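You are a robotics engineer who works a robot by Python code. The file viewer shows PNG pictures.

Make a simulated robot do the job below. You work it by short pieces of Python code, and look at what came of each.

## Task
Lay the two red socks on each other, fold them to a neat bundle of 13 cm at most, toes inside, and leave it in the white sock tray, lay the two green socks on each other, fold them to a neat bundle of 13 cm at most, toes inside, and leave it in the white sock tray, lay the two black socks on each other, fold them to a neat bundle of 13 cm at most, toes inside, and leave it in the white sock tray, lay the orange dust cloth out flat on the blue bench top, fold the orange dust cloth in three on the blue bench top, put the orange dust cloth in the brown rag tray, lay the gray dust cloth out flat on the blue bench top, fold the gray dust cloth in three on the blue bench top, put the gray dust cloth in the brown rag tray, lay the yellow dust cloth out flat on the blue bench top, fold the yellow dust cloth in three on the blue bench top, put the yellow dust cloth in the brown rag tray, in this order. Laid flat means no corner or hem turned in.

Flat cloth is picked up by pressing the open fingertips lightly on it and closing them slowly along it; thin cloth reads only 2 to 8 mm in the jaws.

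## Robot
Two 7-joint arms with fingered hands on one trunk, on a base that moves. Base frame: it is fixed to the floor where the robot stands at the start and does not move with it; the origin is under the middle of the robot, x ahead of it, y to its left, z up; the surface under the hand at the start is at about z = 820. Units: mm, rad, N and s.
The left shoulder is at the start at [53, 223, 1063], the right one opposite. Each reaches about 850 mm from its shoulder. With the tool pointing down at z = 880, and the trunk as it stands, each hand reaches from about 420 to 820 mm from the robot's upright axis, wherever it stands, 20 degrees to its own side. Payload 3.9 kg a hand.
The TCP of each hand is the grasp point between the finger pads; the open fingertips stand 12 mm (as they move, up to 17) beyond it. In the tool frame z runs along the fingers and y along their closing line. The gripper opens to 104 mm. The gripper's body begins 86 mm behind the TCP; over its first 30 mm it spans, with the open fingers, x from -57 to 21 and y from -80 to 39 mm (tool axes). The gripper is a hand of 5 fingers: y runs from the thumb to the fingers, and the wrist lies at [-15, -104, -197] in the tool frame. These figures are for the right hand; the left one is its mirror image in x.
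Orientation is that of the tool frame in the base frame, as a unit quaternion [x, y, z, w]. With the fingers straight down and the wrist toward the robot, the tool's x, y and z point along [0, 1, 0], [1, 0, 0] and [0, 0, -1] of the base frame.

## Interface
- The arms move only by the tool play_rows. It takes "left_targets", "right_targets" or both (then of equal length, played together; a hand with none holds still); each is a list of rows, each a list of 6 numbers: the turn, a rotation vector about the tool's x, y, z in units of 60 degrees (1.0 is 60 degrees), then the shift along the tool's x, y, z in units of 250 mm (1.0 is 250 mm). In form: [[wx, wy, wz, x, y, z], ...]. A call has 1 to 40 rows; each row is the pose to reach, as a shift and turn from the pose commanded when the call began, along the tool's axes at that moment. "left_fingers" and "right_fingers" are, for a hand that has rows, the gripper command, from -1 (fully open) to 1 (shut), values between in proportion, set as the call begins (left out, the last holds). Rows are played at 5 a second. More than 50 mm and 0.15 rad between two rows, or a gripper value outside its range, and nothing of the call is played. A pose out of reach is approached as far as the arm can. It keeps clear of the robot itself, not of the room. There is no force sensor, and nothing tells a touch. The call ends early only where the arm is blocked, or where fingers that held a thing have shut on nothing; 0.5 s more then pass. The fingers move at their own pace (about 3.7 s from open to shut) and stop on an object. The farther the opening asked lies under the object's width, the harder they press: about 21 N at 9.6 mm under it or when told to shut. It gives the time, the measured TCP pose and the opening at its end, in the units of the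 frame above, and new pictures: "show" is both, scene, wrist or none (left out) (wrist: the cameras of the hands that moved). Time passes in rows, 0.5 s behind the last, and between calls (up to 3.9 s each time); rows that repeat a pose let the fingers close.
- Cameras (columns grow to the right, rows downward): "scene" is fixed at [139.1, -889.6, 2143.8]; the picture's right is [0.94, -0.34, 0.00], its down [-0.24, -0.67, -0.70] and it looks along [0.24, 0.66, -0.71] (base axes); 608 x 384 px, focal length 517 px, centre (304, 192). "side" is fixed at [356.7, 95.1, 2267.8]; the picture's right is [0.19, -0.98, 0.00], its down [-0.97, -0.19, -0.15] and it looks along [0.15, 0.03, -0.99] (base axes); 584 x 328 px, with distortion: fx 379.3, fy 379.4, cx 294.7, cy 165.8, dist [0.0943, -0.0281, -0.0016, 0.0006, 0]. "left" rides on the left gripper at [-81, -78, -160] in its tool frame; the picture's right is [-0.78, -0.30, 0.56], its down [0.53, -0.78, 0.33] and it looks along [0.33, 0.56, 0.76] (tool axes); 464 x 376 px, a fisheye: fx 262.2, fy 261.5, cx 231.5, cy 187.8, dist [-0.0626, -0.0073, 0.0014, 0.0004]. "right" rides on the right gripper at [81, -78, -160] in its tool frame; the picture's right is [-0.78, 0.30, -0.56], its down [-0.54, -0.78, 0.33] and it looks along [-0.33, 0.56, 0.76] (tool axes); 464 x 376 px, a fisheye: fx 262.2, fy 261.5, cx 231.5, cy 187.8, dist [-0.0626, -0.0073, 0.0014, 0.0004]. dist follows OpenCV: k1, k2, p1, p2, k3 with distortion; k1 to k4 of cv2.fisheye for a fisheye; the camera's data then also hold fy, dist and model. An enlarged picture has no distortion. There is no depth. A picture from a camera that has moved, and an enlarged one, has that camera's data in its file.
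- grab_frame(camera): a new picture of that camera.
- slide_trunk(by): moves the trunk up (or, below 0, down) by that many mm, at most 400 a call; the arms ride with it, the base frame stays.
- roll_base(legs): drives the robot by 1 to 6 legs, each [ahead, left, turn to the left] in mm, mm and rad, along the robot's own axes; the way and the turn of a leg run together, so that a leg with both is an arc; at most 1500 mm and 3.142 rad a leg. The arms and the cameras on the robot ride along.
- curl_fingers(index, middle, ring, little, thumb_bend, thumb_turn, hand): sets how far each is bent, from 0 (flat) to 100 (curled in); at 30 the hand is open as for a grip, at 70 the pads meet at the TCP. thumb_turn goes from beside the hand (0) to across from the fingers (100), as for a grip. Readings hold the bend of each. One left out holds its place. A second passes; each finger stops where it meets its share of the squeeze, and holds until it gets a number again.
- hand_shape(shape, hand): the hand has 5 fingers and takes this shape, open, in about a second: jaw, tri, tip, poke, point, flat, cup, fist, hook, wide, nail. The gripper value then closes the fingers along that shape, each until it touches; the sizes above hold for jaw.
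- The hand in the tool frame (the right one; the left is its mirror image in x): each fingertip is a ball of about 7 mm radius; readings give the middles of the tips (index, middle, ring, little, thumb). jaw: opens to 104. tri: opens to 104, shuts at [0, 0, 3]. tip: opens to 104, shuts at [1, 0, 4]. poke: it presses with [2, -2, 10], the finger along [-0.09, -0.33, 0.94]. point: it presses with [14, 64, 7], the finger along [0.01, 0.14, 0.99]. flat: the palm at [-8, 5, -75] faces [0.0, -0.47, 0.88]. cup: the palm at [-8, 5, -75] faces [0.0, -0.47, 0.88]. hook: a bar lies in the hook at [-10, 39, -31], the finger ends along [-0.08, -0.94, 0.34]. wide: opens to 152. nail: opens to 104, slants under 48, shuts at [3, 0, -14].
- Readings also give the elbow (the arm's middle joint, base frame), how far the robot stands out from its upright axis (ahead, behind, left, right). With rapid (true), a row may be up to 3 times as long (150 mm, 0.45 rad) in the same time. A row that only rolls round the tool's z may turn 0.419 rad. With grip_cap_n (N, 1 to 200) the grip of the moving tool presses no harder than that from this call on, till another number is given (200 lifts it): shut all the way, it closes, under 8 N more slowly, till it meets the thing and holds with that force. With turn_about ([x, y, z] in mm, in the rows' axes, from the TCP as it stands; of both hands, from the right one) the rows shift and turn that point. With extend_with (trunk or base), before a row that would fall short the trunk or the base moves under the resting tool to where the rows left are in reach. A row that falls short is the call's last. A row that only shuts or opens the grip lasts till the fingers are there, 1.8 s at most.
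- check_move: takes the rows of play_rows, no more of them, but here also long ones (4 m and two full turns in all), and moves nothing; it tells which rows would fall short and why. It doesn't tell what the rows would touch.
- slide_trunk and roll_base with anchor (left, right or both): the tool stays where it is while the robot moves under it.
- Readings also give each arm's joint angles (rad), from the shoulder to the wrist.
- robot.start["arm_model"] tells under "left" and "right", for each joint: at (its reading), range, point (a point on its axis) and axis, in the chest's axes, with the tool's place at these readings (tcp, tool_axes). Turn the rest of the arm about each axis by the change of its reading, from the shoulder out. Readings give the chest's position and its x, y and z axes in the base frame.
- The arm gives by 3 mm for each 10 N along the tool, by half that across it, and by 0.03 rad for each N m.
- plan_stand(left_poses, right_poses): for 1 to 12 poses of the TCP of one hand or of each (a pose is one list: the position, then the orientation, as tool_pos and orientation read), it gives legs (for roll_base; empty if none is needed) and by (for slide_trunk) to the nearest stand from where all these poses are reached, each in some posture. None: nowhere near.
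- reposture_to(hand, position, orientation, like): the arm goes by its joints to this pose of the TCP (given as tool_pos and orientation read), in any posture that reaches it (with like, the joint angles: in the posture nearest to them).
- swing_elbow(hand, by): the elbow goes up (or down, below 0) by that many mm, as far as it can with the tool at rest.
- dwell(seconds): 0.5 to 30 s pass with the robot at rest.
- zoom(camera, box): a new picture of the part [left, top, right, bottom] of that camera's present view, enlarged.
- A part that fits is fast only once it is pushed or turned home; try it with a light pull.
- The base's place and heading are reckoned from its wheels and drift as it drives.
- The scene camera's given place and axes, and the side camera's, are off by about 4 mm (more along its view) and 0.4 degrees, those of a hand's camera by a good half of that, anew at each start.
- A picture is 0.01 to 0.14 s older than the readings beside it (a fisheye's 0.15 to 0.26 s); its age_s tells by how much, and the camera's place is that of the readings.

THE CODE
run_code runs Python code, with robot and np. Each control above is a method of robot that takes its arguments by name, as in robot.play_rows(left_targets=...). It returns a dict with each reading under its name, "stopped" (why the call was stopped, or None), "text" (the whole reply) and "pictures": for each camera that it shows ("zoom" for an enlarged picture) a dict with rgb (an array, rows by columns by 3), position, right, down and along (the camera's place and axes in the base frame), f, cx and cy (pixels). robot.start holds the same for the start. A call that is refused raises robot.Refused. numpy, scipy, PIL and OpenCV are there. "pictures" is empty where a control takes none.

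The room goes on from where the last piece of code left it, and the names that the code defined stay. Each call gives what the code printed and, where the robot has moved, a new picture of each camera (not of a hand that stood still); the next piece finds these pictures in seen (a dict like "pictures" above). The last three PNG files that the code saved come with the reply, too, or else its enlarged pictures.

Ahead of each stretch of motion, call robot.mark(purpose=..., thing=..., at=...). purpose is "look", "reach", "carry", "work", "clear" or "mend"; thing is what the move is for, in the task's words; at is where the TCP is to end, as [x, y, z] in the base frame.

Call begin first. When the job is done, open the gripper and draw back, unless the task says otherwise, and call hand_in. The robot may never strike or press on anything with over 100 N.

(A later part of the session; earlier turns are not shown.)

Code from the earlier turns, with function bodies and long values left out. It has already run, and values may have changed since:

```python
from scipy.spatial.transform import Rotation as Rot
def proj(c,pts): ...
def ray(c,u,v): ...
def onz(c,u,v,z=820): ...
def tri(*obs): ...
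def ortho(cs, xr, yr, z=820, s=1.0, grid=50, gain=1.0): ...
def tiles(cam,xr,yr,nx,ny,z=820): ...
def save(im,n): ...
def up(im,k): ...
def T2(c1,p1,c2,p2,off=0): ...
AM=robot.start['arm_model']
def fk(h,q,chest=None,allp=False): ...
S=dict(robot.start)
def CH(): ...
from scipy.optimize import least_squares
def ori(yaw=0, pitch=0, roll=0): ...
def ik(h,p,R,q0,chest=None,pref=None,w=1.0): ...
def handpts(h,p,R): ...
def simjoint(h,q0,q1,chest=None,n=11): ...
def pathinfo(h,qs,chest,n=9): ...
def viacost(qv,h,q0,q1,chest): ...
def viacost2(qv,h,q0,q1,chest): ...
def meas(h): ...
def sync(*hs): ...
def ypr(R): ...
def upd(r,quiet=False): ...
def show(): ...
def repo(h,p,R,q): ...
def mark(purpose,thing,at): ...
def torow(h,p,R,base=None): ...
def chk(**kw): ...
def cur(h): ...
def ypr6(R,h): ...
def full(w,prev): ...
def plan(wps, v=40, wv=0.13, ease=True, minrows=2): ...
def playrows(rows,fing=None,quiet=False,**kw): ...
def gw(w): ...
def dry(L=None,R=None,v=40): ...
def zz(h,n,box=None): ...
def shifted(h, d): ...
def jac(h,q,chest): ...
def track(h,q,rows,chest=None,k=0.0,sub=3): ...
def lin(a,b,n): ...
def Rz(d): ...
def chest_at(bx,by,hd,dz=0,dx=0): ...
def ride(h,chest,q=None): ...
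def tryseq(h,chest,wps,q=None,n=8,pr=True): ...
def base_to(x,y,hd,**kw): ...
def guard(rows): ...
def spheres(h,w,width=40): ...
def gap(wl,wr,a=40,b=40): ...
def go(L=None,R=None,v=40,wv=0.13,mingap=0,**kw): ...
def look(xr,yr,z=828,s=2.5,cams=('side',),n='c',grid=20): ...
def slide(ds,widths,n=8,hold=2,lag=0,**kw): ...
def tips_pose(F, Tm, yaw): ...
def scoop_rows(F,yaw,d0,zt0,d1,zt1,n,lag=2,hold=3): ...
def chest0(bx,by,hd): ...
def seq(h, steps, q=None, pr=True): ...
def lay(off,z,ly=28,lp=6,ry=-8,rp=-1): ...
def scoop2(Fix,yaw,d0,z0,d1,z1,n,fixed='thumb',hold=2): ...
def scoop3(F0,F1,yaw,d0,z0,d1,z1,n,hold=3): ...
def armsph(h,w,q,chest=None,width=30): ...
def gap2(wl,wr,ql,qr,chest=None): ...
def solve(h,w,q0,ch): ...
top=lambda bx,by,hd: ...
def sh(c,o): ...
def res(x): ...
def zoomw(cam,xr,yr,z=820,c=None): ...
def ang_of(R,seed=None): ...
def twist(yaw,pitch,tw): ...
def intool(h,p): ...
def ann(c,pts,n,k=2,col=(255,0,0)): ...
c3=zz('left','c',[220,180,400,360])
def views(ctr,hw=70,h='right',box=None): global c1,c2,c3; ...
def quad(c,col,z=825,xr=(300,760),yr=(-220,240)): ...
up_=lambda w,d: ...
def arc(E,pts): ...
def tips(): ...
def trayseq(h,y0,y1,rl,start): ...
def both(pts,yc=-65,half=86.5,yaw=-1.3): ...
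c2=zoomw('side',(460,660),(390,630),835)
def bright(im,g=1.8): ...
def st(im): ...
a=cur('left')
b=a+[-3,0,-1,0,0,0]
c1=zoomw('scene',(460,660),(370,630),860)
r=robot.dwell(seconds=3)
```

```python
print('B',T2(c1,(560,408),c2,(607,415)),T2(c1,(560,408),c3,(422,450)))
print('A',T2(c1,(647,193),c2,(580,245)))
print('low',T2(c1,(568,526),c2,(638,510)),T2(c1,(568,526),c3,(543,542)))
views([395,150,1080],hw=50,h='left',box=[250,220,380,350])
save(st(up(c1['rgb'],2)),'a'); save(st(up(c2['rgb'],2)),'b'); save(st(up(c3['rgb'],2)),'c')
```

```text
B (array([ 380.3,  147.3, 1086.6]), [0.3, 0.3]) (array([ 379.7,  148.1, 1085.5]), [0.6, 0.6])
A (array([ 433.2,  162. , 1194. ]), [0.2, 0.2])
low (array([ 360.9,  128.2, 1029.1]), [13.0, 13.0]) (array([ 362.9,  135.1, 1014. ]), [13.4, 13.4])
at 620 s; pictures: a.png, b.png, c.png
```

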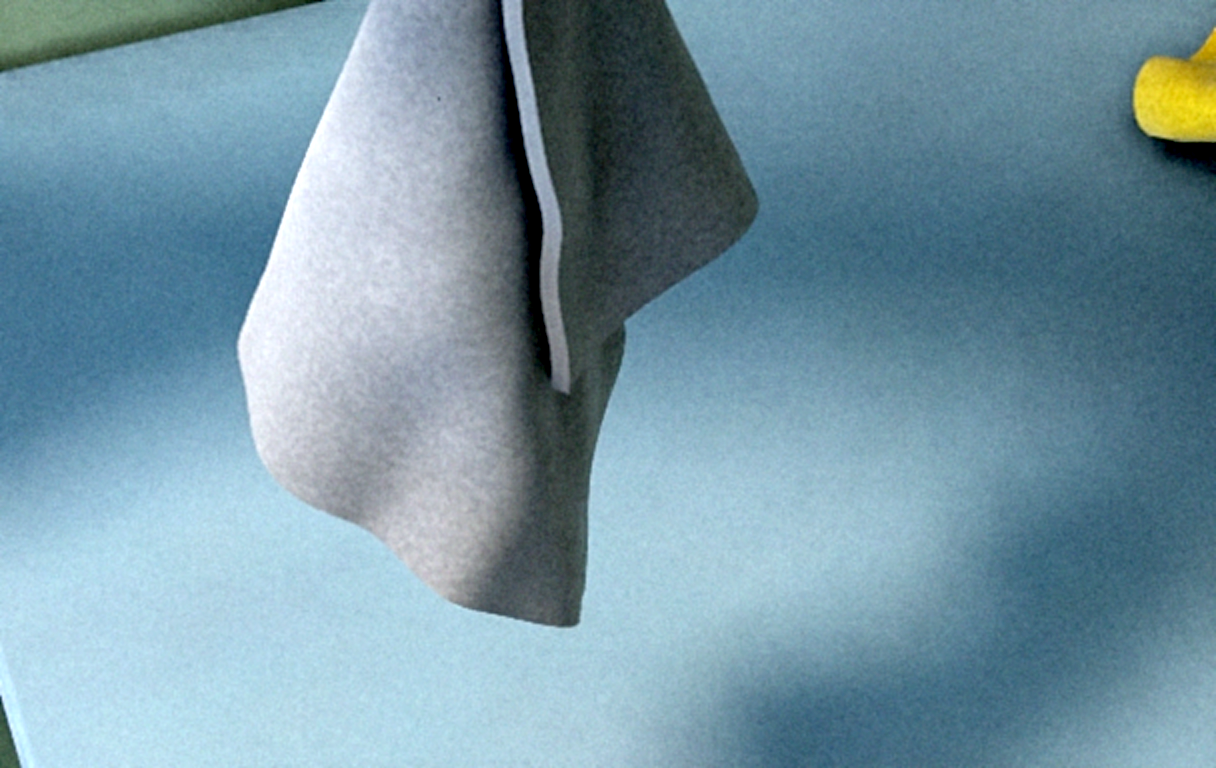

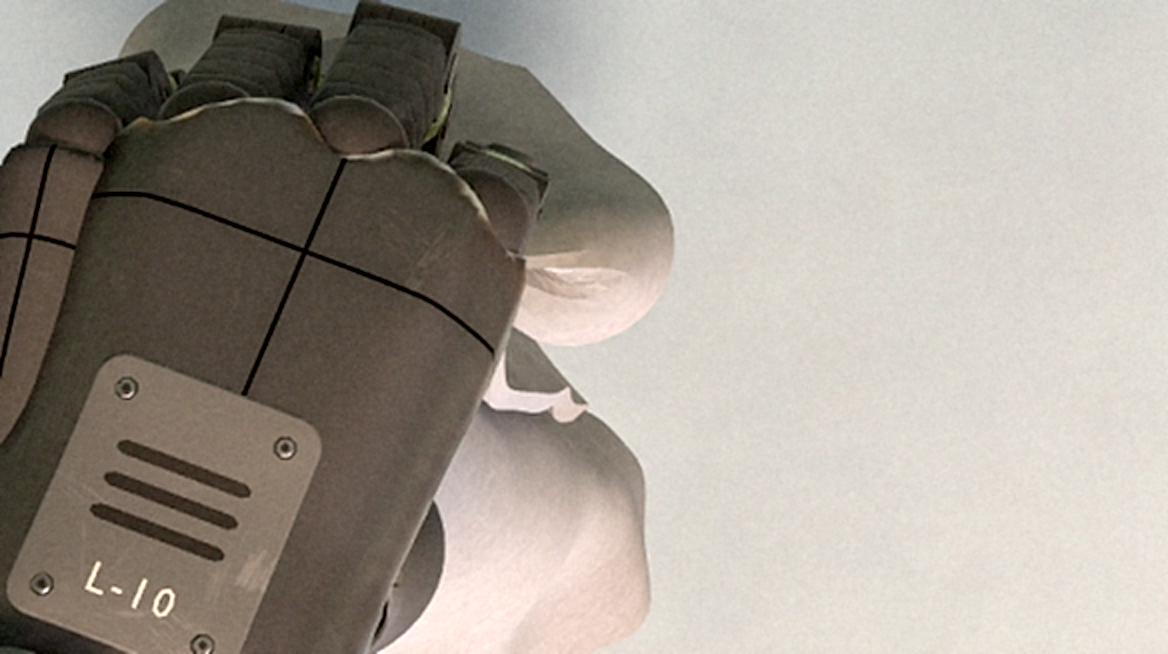

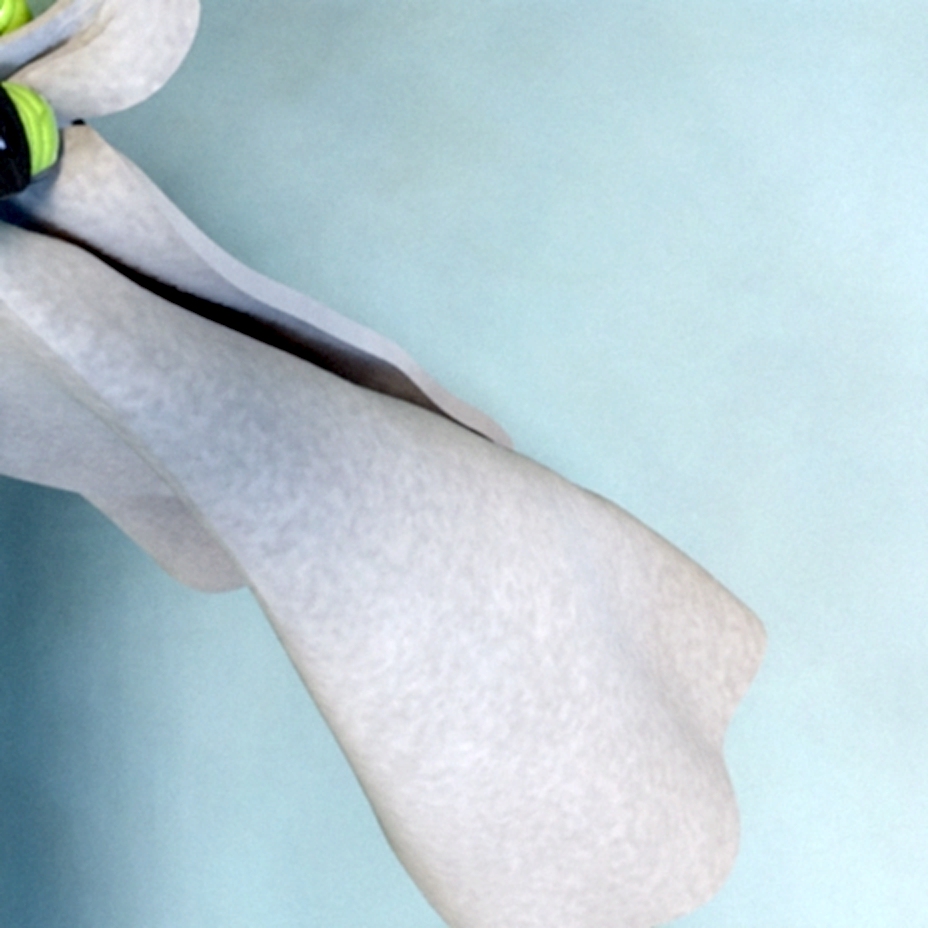

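```python
tryseq('right',CH(),[[352,50,1120,-24,0,55],[392,158,1100,-24,0,58]])
mark('reach','gray dust cloth',[392,158,1100])
go(R=[[345,-40,1110,-15,1,45],[352,55,1122,-24,0,55]],v=[30,22],wr=26,hold=2,mingap=30)
views([385,140,1080],hw=55,h='right',box=[60,100,300,340])
save(st(up(c1['rgb'],2)),'a'); save(st(up(c2['rgb'],2)),'b'); save(st(up(c3['rgb'],2)),'c')
```

```text
right [ 352.   50. 1120.  -24.    0.   55.] q [ 1.79  0.44 -1.13  1.92 -2.29  1.41 -0.97] elb [ 160. -337. 1094.] ymax -337.0 zmin 1089.0 wr [ 187.  -63. 1221.] err 0
  right [ 392.  158. 1100.  -24.    0.   58.] q [ 1.77  0.14 -1.23  1.62 -2.47  1.3  -0.91] elb [ 184. -241. 1087.] ymax -241.0 zmin 1087.0 wr [ 225.   40. 1192.] err 0
left [ 401.5  171.8 1247.7] ypr [-10.1  20.   -0.4] w 0.0 q [ 1.95  0.44 -0.72  1.41  0.93 -1.74  0.5 ] elb [149.0, 363.0, 1150.0] ('err', array([ 1.5,  1.8, -2.3]))
right [ 352.5   54.6 1119.6] ypr [-23.9   0.   54.8] w 27.7 q [ 1.79  0.44 -1.13  1.92 -2.29  1.41 -0.98] elb [159.0, -333.0, 1095.0] ('err', array([ 0.5, -0.4, -2.4]))
t 623.1 base [-192.7, 14.6, -0.005] chest [-180.1, 14.3, 1070.7] 8.6 [-188.0, 203.0]
at 623 s; pictures: scene, right, side, a.png, b.png, c.png
```

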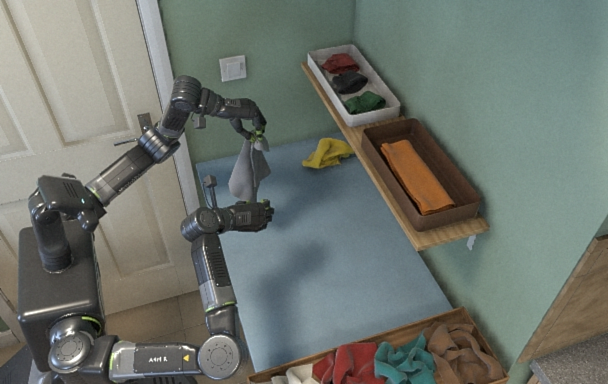

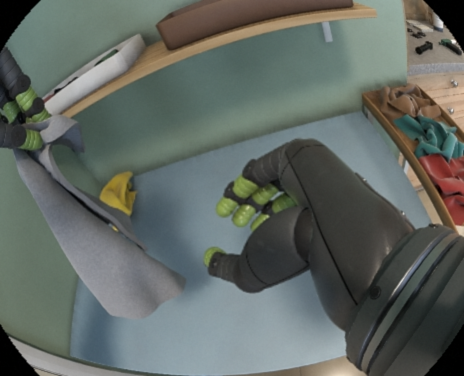

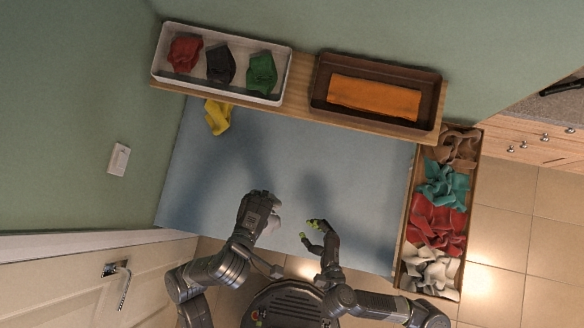

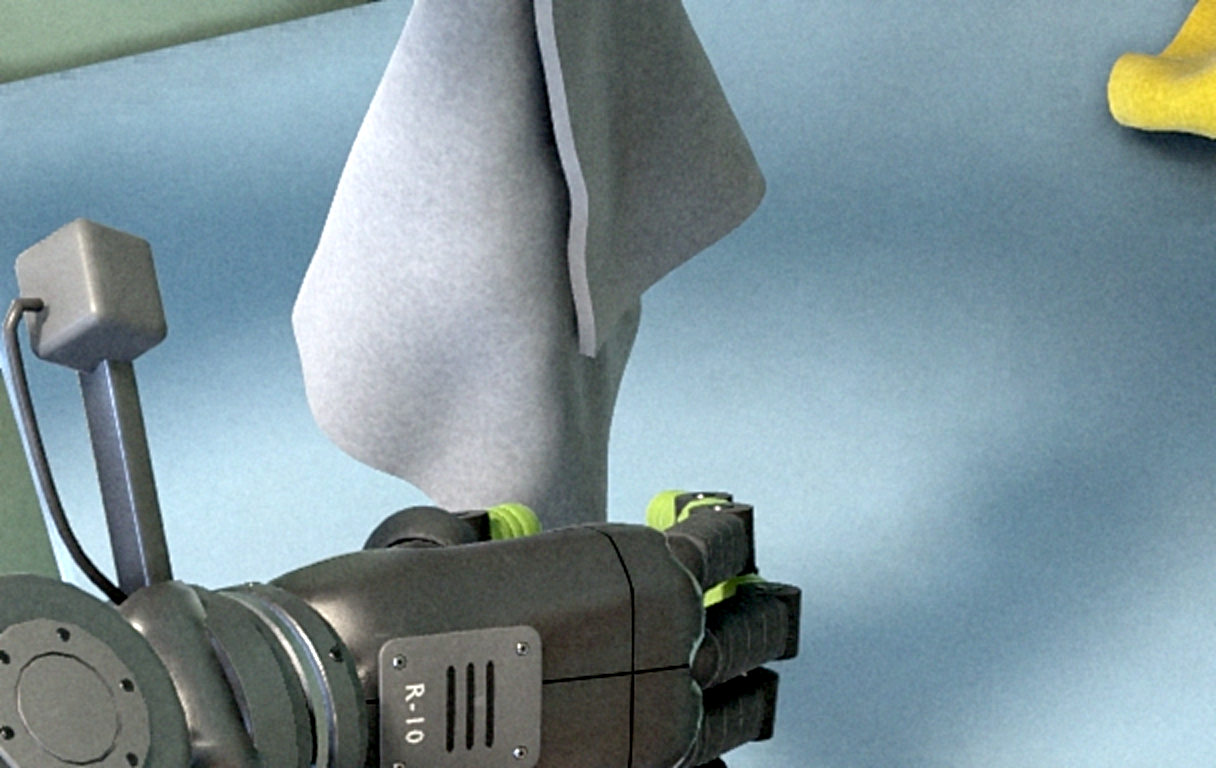

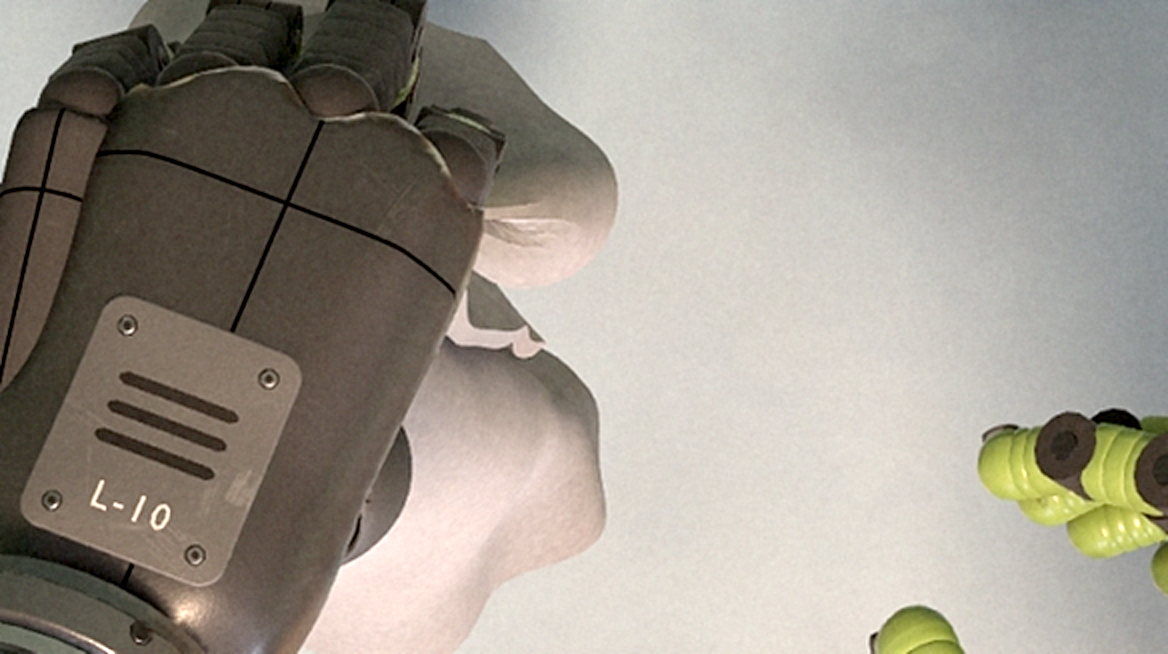

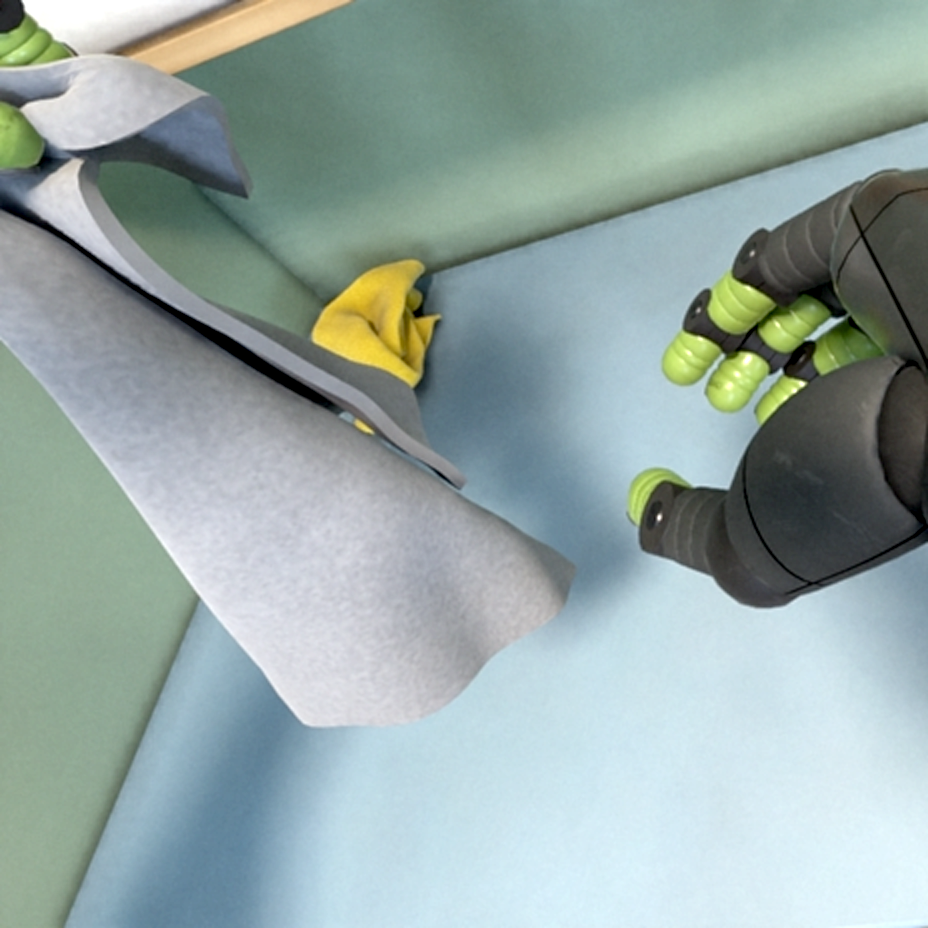

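```python
views([415,160,1215],hw=40,h='right',box=[20,100,110,190])
save(st(up(c1['rgb'],2)),'a'); save(st(up(c2['rgb'],2)),'b'); save(st(up(c3['rgb'],2)),'c')
tips()
```

```text
left [[408.2, 165.5, 1245.9], [407.8, 183.2, 1245.6], [407.0, 199.6, 1246.3], [407.0, 214.5, 1259.6], [391.4, 171.6, 1240.1]]
right [[373.1, 51.2, 1122.2], [369.3, 43.2, 1108.3], [364.0, 32.1, 1096.8], [359.8, 13.3, 1091.3], [335.4, 64.3, 1118.4]]
at 623 s; pictures: a.png, b.png, c.png
```

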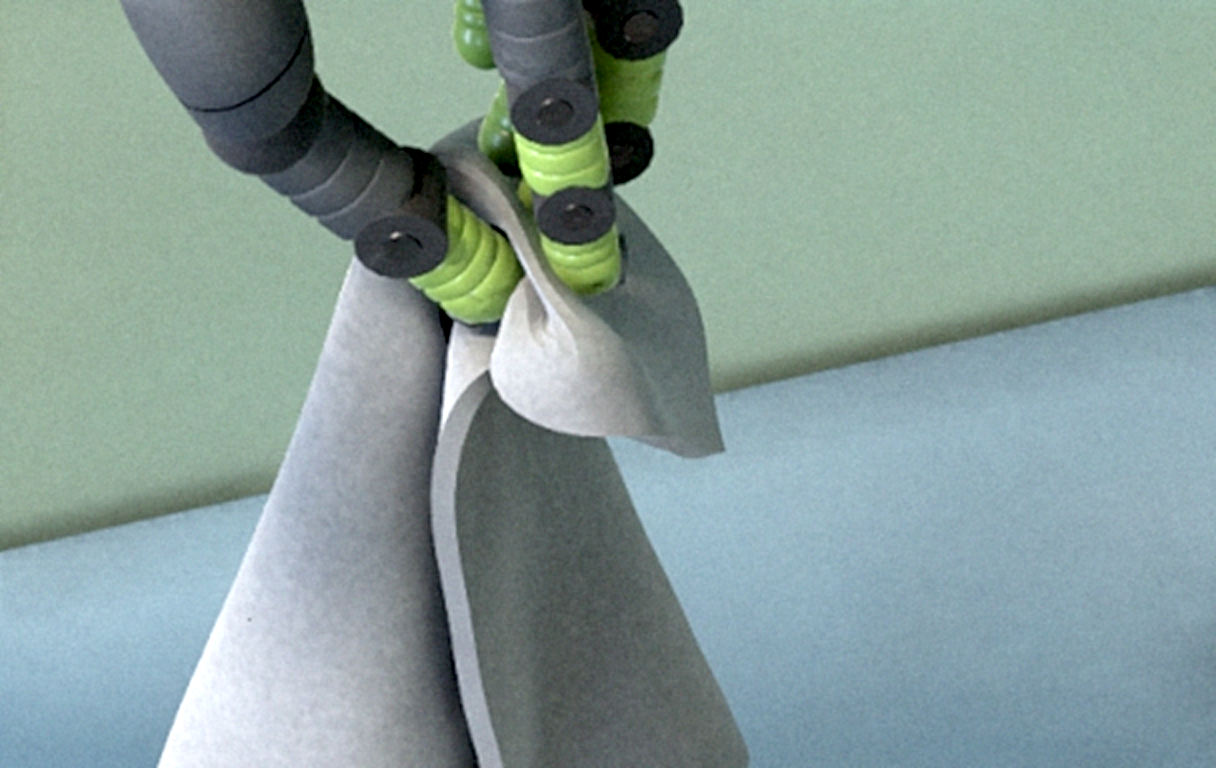

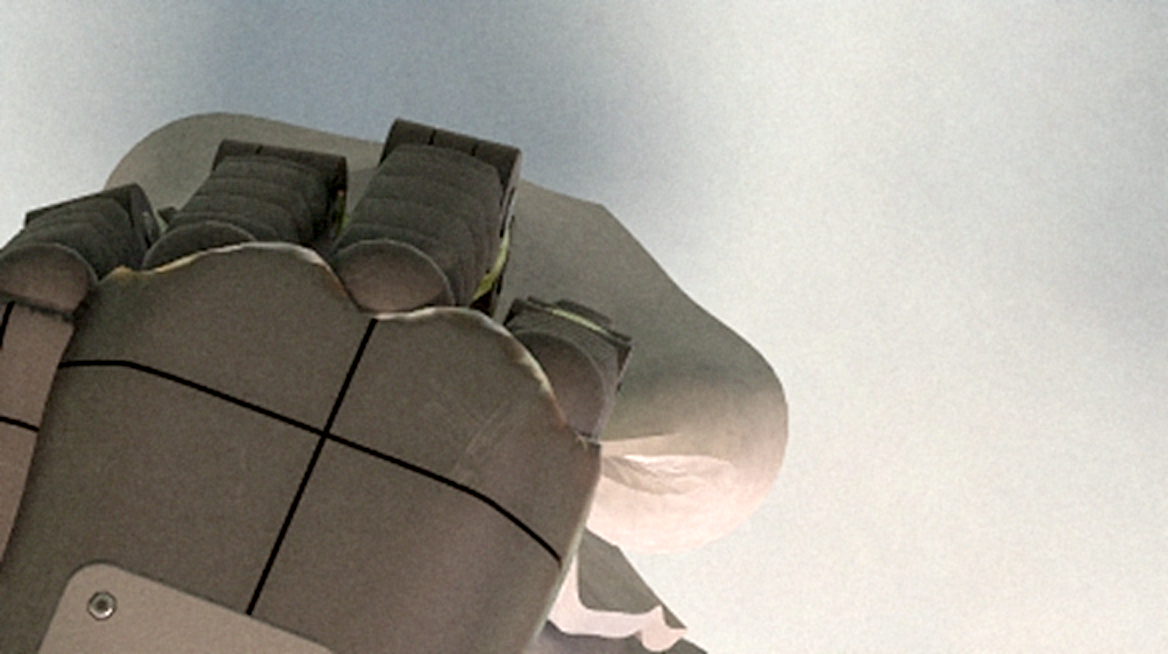

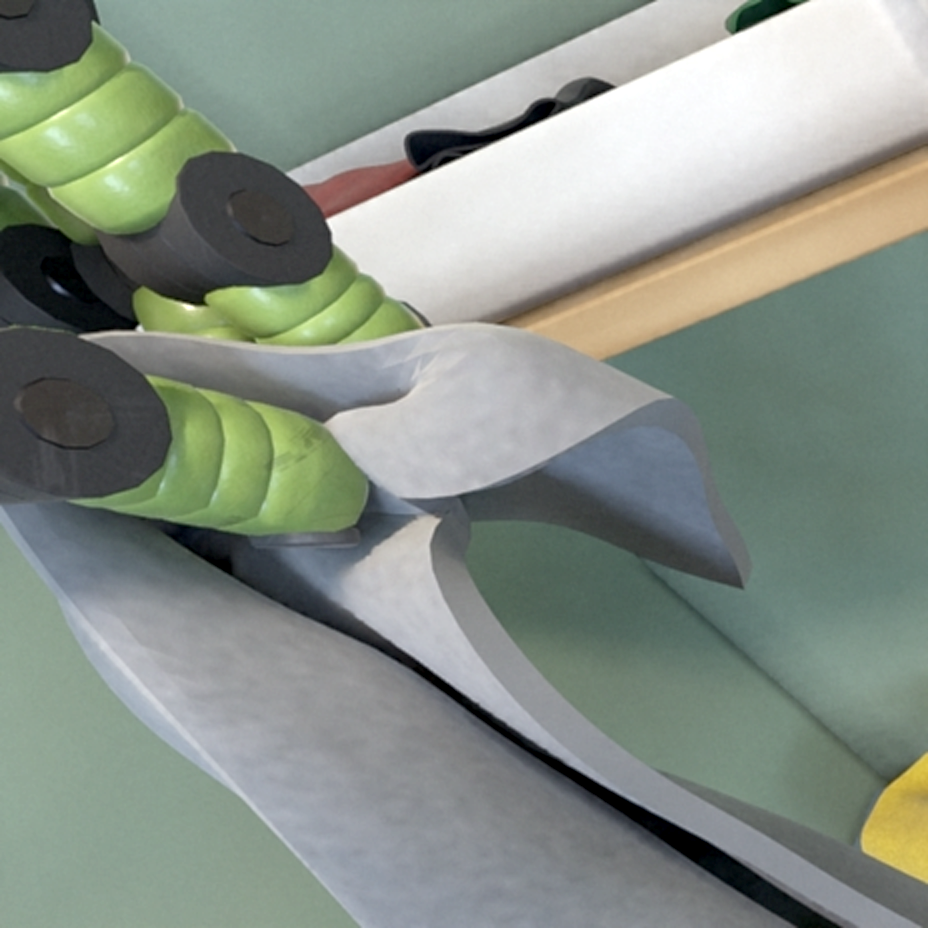

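```python
A_=tri((c1,724/2,451/2),(c2,603/2,203/2),(c3,745/2,585/2)); print(A_)
def epi(ca,pa,cb,poly):
    best=None; poly=np.array(poly,float)
    for i in range(len(poly)-1):
        for t in np.linspace(0,1,21):
            p=poly[i]*(1-t)+poly[i+1]*t; r=T2(ca,pa,cb,p)
            if best is None or r[1][0]<best[1][0]: best=(r[0],r[1],p.round())
    return best
print('H',epi(c3,(668,402),c1,[(520,410),(590,435),(640,437),(690,457),(724,451)]))
print('H2',epi(c3,(715,490),c1,[(520,410),(590,435),(640,437),(690,457),(724,451)]))
print('rim',epi(c3,(540,466),c1,[(495,370),(520,410),(590,435),(640,437)]))
for p in [(640,552),(560,524)]: print('AD',epi(c3,p,c1,[(724,451),(710,370),(695,290),(660,235),(615,195)]),epi(c3,p,c2,[(603,203),(520,180),(380,145),(220,113)]))
print('arch',T2(c3,(440,520),c1,(490,375)))
```

```text
(array([ 433.8,  167.1, 1189.5]), [1.5, 2.2, 3.0])
H (array([ 407.5,  135.3, 1227.6]), [0.0, 0.0], array([618., 436.]))
H2 (array([ 418.7,  149.2, 1210.7]), [0.1, 0.1], array([660., 445.]))
rim (array([ 392.8,  143.9, 1230.8]), [0.1, 0.1], array([524., 411.]))
AD (array([ 438. ,  184.9, 1198.1]), [0.1, 0.1], array([707., 354.])) (array([ 434.8,  181.8, 1199.5]), [0.1, 0.1], array([478., 170.]))
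AD (array([ 438.5,  192.1, 1206.9]), [0.0, 0.0], array([696., 294.])) (array([ 434.7,  188.6, 1208.3]), [0.0, 0.0], array([422., 156.]))
arch (array([ 390. ,  157.3, 1230. ]), [0.7, 0.7])
at 623 s; pictures: none, as the robot has not moved
```

```python
def axes_pose(p,hy,ey,ez,side=1):
    y=np.array([np.cos(np.radians(hy))*np.cos(np.radians(ey)),np.sin(np.radians(hy))*np.cos(np.radians(ey)),np.sin(np.radians(ey))])
    h=np.cross([0,0,1],y)*side; h/=np.linalg.norm(h); upv=np.cross(y,h)*side
    z=h*np.cos(np.radians(ez))+upv*np.sin(np.radians(ez)); R=np.column_stack([np.cross(y,z),y,z])
    f=lambda a:Rot.from_matrix(ori(*a).T@R).as_rotvec()
    return np.r_[p,least_squares(f,[hy+side*ey,ey,side*(90+ez)]).x],R
lo,hi=np.array(AM['right']['range']).T
Pp=np.array([427.5,169.5,1210])
for hy in (-21,-12):
  for ey in (20,10,3):
    for ez in (-30,-20,-10):
        w,R=axes_pose(Pp,hy,ey,ez); w0=w.copy(); w0[:3]-=70*R[:,2]
        q=tryseq('right',CH(),[w0,w],pr=False); p,R2=fk('right',q,CH()); m=np.minimum(q-lo,hi-q)
        print(hy,ey,ez,w[3:].round(),q.round(2),'margin',m.min().round(2),'err',np.linalg.norm(p-Pp).round(),'gap',gap(cur('left'),w,0,24).round(),gap2(cur('left'),w,S['left_joint angles'],q))
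```

```text
-21 20 -30 [10. 36. 54.] [ 1.92  0.09 -1.22  1.43 -2.57  1.12 -1.14] margin 0.29 err 0.0 gap 1.0 (1, (19, 19))
-21 20 -20 [22. 47. 62.] [ 1.81  0.13 -1.18  1.5  -2.72  1.   -1.02] margin 0.14 err 0.0 gap 20.0 (15, (4, 9))
-21 20 -10 [42. 64. 68.] [ 2.    0.24 -1.52  1.53 -2.86  0.79 -0.47] margin 0.0 err 13.0 gap 25.0 (21, (4, 9))
-21 10 -30 [-4. 19. 59.] [ 1.93  0.07 -1.16  1.35 -2.41  1.16 -1.15] margin 0.45 err 0.0 gap -5.0 (-5, (19, 19))
-21 10 -20 [ 5. 27. 68.] [ 1.83  0.11 -1.14  1.45 -2.57  1.05 -1.01] margin 0.3 err 0.0 gap 11.0 (10, (4, 9))
-21 10 -10 [24. 45. 76.] [ 1.72  0.13 -1.1   1.51 -2.75  0.95 -0.87] margin 0.12 err 0.0 gap 20.0 (16, (4, 9))
-21 3 -30 [-16.   6.  60.] [ 1.94  0.05 -1.13  1.29 -2.31  1.19 -1.16] margin 0.45 err 0.0 gap 4.0 (2, (4, 9))
-21 3 -20 [-13.   9.  70.] [ 1.85  0.1  -1.11  1.41 -2.46  1.09 -1.  ] margin 0.4 err 0.0 gap 11.0 (7, (4, 9))
-21 3 -10 [-4. 17. 80.] [ 1.74  0.12 -1.08  1.49 -2.64  0.99 -0.84] margin 0.22 err 0.0 gap 17.0 (12, (4, 9))
-12 20 -30 [19. 36. 54.] [ 1.87  0.13 -1.16  1.41 -2.45  0.96 -1.32] margin 0.41 err 0.0 gap 6.0 (6, (19, 19))
-12 20 -20 [31. 47. 62.] [ 1.77  0.16 -1.12  1.46 -2.57  0.82 -1.21] margin 0.29 err 0.0 gap 22.0 (19, (0, 5))
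-12 20 -10 [51. 64. 68.] [ 1.66  0.17 -1.07  1.48 -2.71  0.67 -1.1 ] margin 0.15 err 0.0 gap 27.0 (22, (1, 0))
-12 10 -30 [ 5. 19. 59.] [ 1.9   0.1  -1.12  1.33 -2.28  1.03 -1.34] margin 0.51 err 0.0 gap 7.0 (7, (19, 19))
-12 10 -20 [14. 27. 68.] [ 1.8   0.15 -1.09  1.41 -2.4   0.9  -1.21] margin 0.46 err 0.0 gap 18.0 (15, (4, 9))
-12 10 -10 [33. 45. 76.] [ 1.69  0.16 -1.06  1.46 -2.55  0.77 -1.07] margin 0.31 err 0.0 gap 23.0 (21, (4, 9))
-12 3 -30 [-7.  6. 60.] [ 1.91  0.08 -1.09  1.26 -2.17  1.08 -1.36] margin 0.48 err 0.0 gap 9.0 (8, (4, 9))
-12 3 -20 [-4.  9. 70.] [ 1.82  0.13 -1.06  1.36 -2.29  0.95 -1.21] margin 0.53 err 0.0 gap 15.0 (13, (4, 9))
-12 3 -10 [ 5. 17. 80.] [ 1.71  0.15 -1.04  1.44 -2.45  0.83 -1.05] margin 0.41 err 0.0 gap 20.0 (18, (4, 9))
at 623 s; pictures: none, as the robot has not moved
```

```python
w,R_=axes_pose(Pp+[1,-3,0],-15,15,-18); print(w.round(1))
w0=w.copy(); w0[:3]-=65*R_[:,2]+[0,0,14]
mark('reach','gray dust cloth',w[:3].round().tolist())
go(R=[w0,w],v=[24,10],wv=0.1,wr=24,hold=2,mingap=8)
tips()
views([415,160,1215],hw=40,h='right',box=[130,140,300,310])
save(st(up(c1['rgb'],2)),'a'); save(st(up(c2['rgb'],2)),'b'); save(st(up(c3['rgb'],2)),'c')
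```

```text
[ 428.5  166.5 1210.    23.5   40.9   66.7]
left [ 401.5  172.4 1247.7] ypr [-10.1  20.   -0.4] w 0.0 q [ 1.95  0.44 -0.72  1.41  0.93 -1.74  0.5 ] elb [149.0, 363.0, 1150.0] ('err', array([ 1.5,  2.4, -2.3]))
right [ 429.4  167.6 1206.7] ypr [23.  40.4 66.5] w 25.7 q [ 1.77  0.16 -1.11  1.48 -2.57  0.89 -1.12] elb [181.0, -246.0, 1090.0] ('err', array([ 0.9,  1.1, -3.3]))
t 627.1 base [-192.7, 14.6, -0.005] chest [-179.8, 14.9, 1070.7] 8.6 [-188.0, 203.0]
left [[408.2, 166.1, 1245.9], [407.8, 183.8, 1245.6], [407.0, 200.2, 1246.3], [407.0, 215.1, 1259.6], [391.4, 172.2, 1240.1]]
right [[447.4, 168.3, 1215.7], [449.9, 162.2, 1200.5], [452.1, 152.6, 1186.2], [452.7, 135.3, 1176.8], [412.0, 175.1, 1201.0]]
at 627 s; pictures: scene, right, side, a.png, b.png, c.png
```

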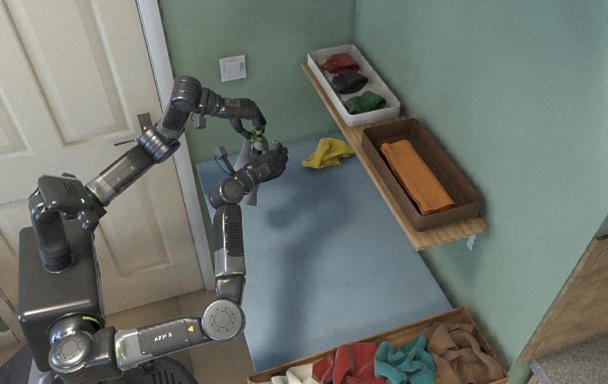

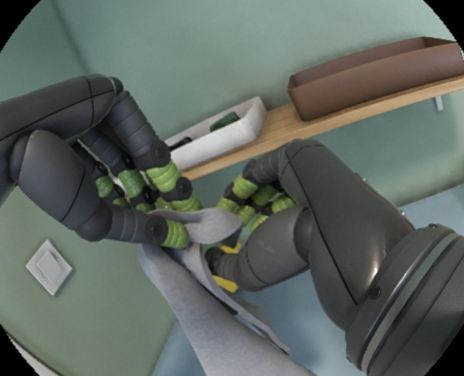

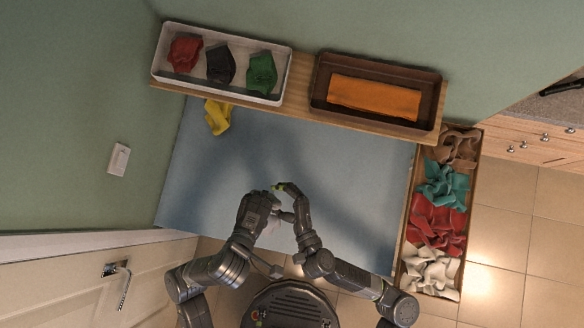

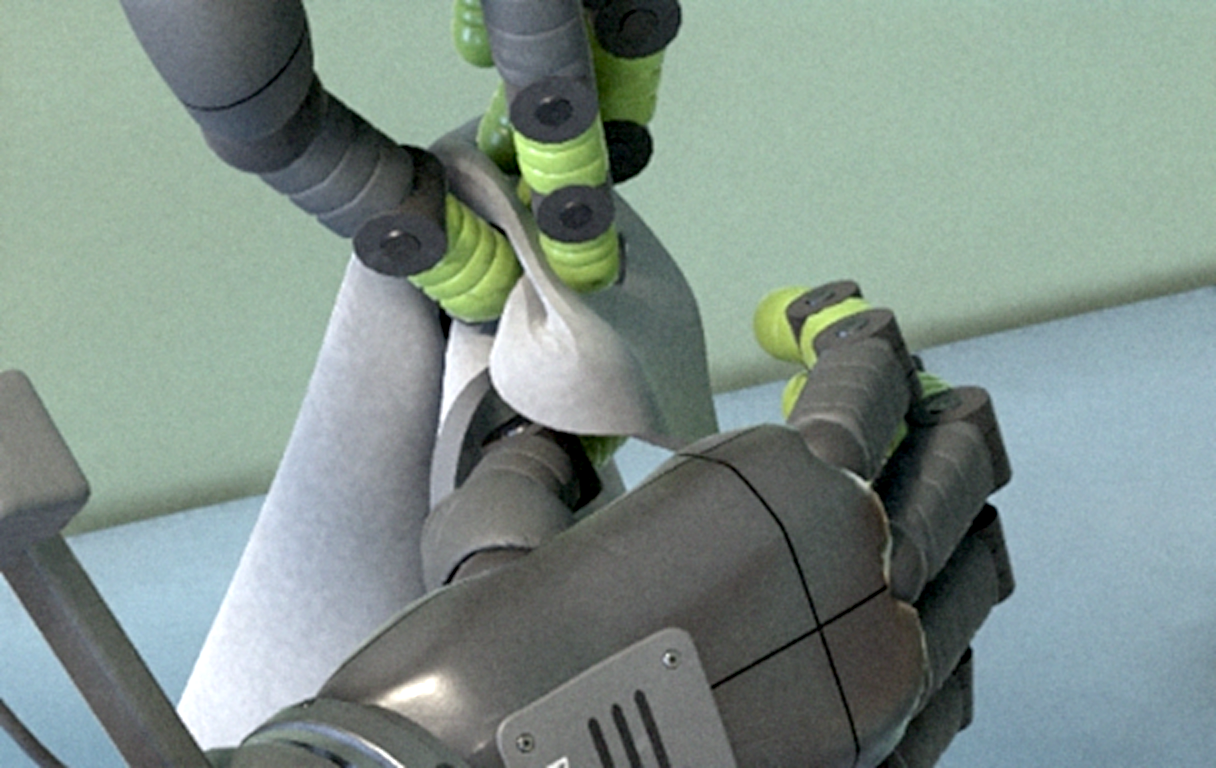

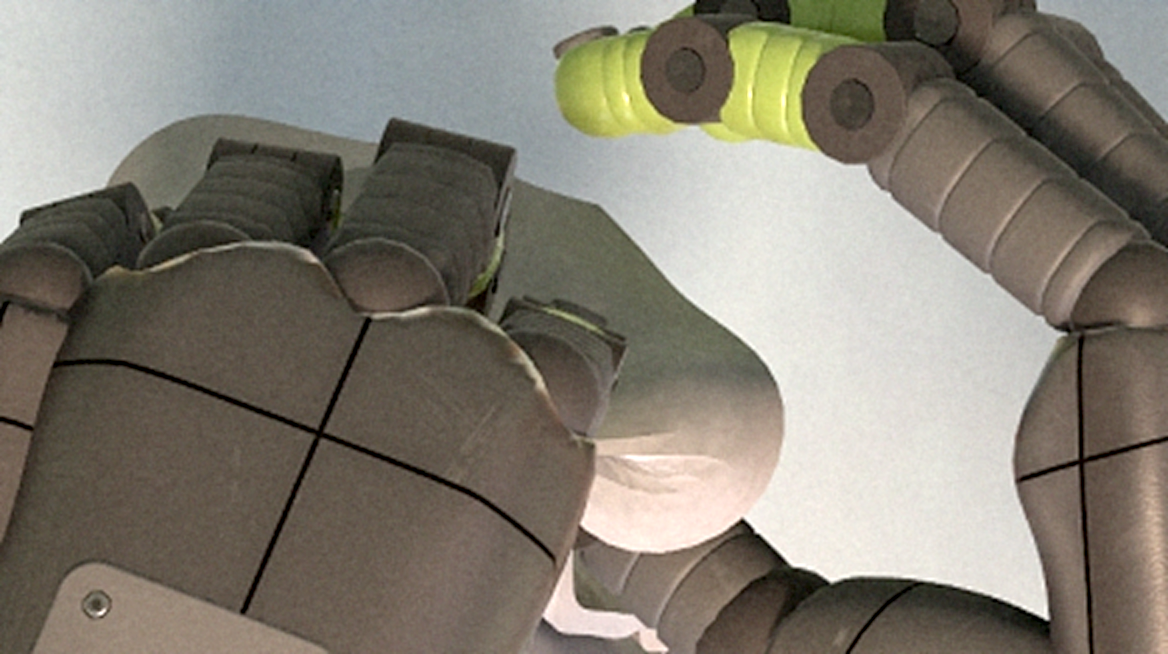

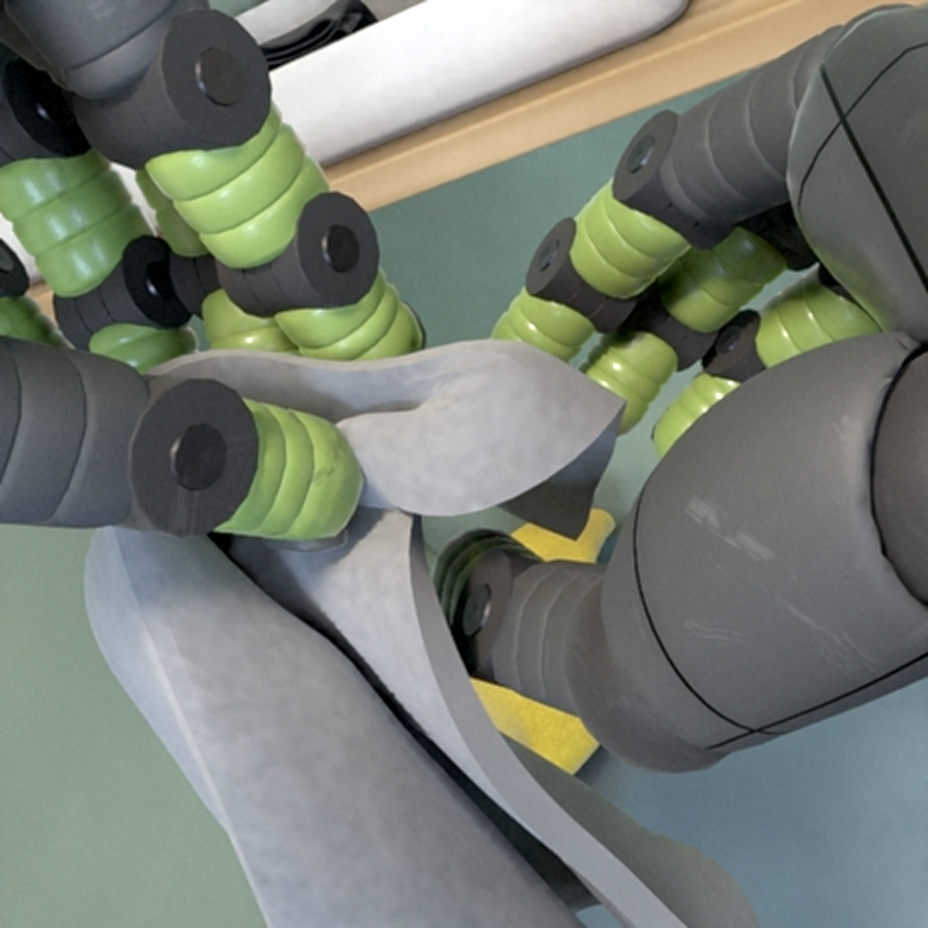

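```python
a=cur('right'); b=a+[-1.5,-2,5.5,0,0,0]
playrows({'right':np.array([a+(b-a)*min(1,i/2) for i in range(1,7)]+[b]*2)},{'right':1})
print(S['right_fingertips'],S['right_bend'])
views([415,160,1215],hw=40,h='right',box=[150,160,300,310])
save(st(up(c1['rgb'],2)),'a'); save(st(up(c2['rgb'],2)),'b'); save(st(up(c3['rgb'],2)),'c')
```

```text
left [ 401.6  172.5 1247.7] ypr [-10.1  20.   -0.4] w 0.0 q [ 1.95  0.44 -0.72  1.41  0.93 -1.74  0.5 ] elb [149.0, 363.0, 1150.0] ('err', array([ 1.6,  2.5, -2.3]))
right [ 428.   165.7 1212. ] ypr [23.  40.4 66.5] w 0.0 q [ 1.78  0.17 -1.1   1.48 -2.56  0.89 -1.12] elb [181.0, -247.0, 1093.0] ('err', array([ 1. ,  1.2, -3.5]))
t 629.2 base [-192.7, 14.6, -0.005] chest [-179.8, 14.9, 1070.7] 8.6 [-188.0, 203.0]
[[7.7, 4.4, 3.9], [-12.6, 1.8, 4.7], [-27.4, -1.3, 0.0], [-42.8, 1.5, -11.8], [0.4, -8.2, 3.2]] [68.0, 71.0, 72.0, 72.0, 70.0, 100.0]
at 629 s; pictures: scene, right, side, a.png, b.png, c.png
```

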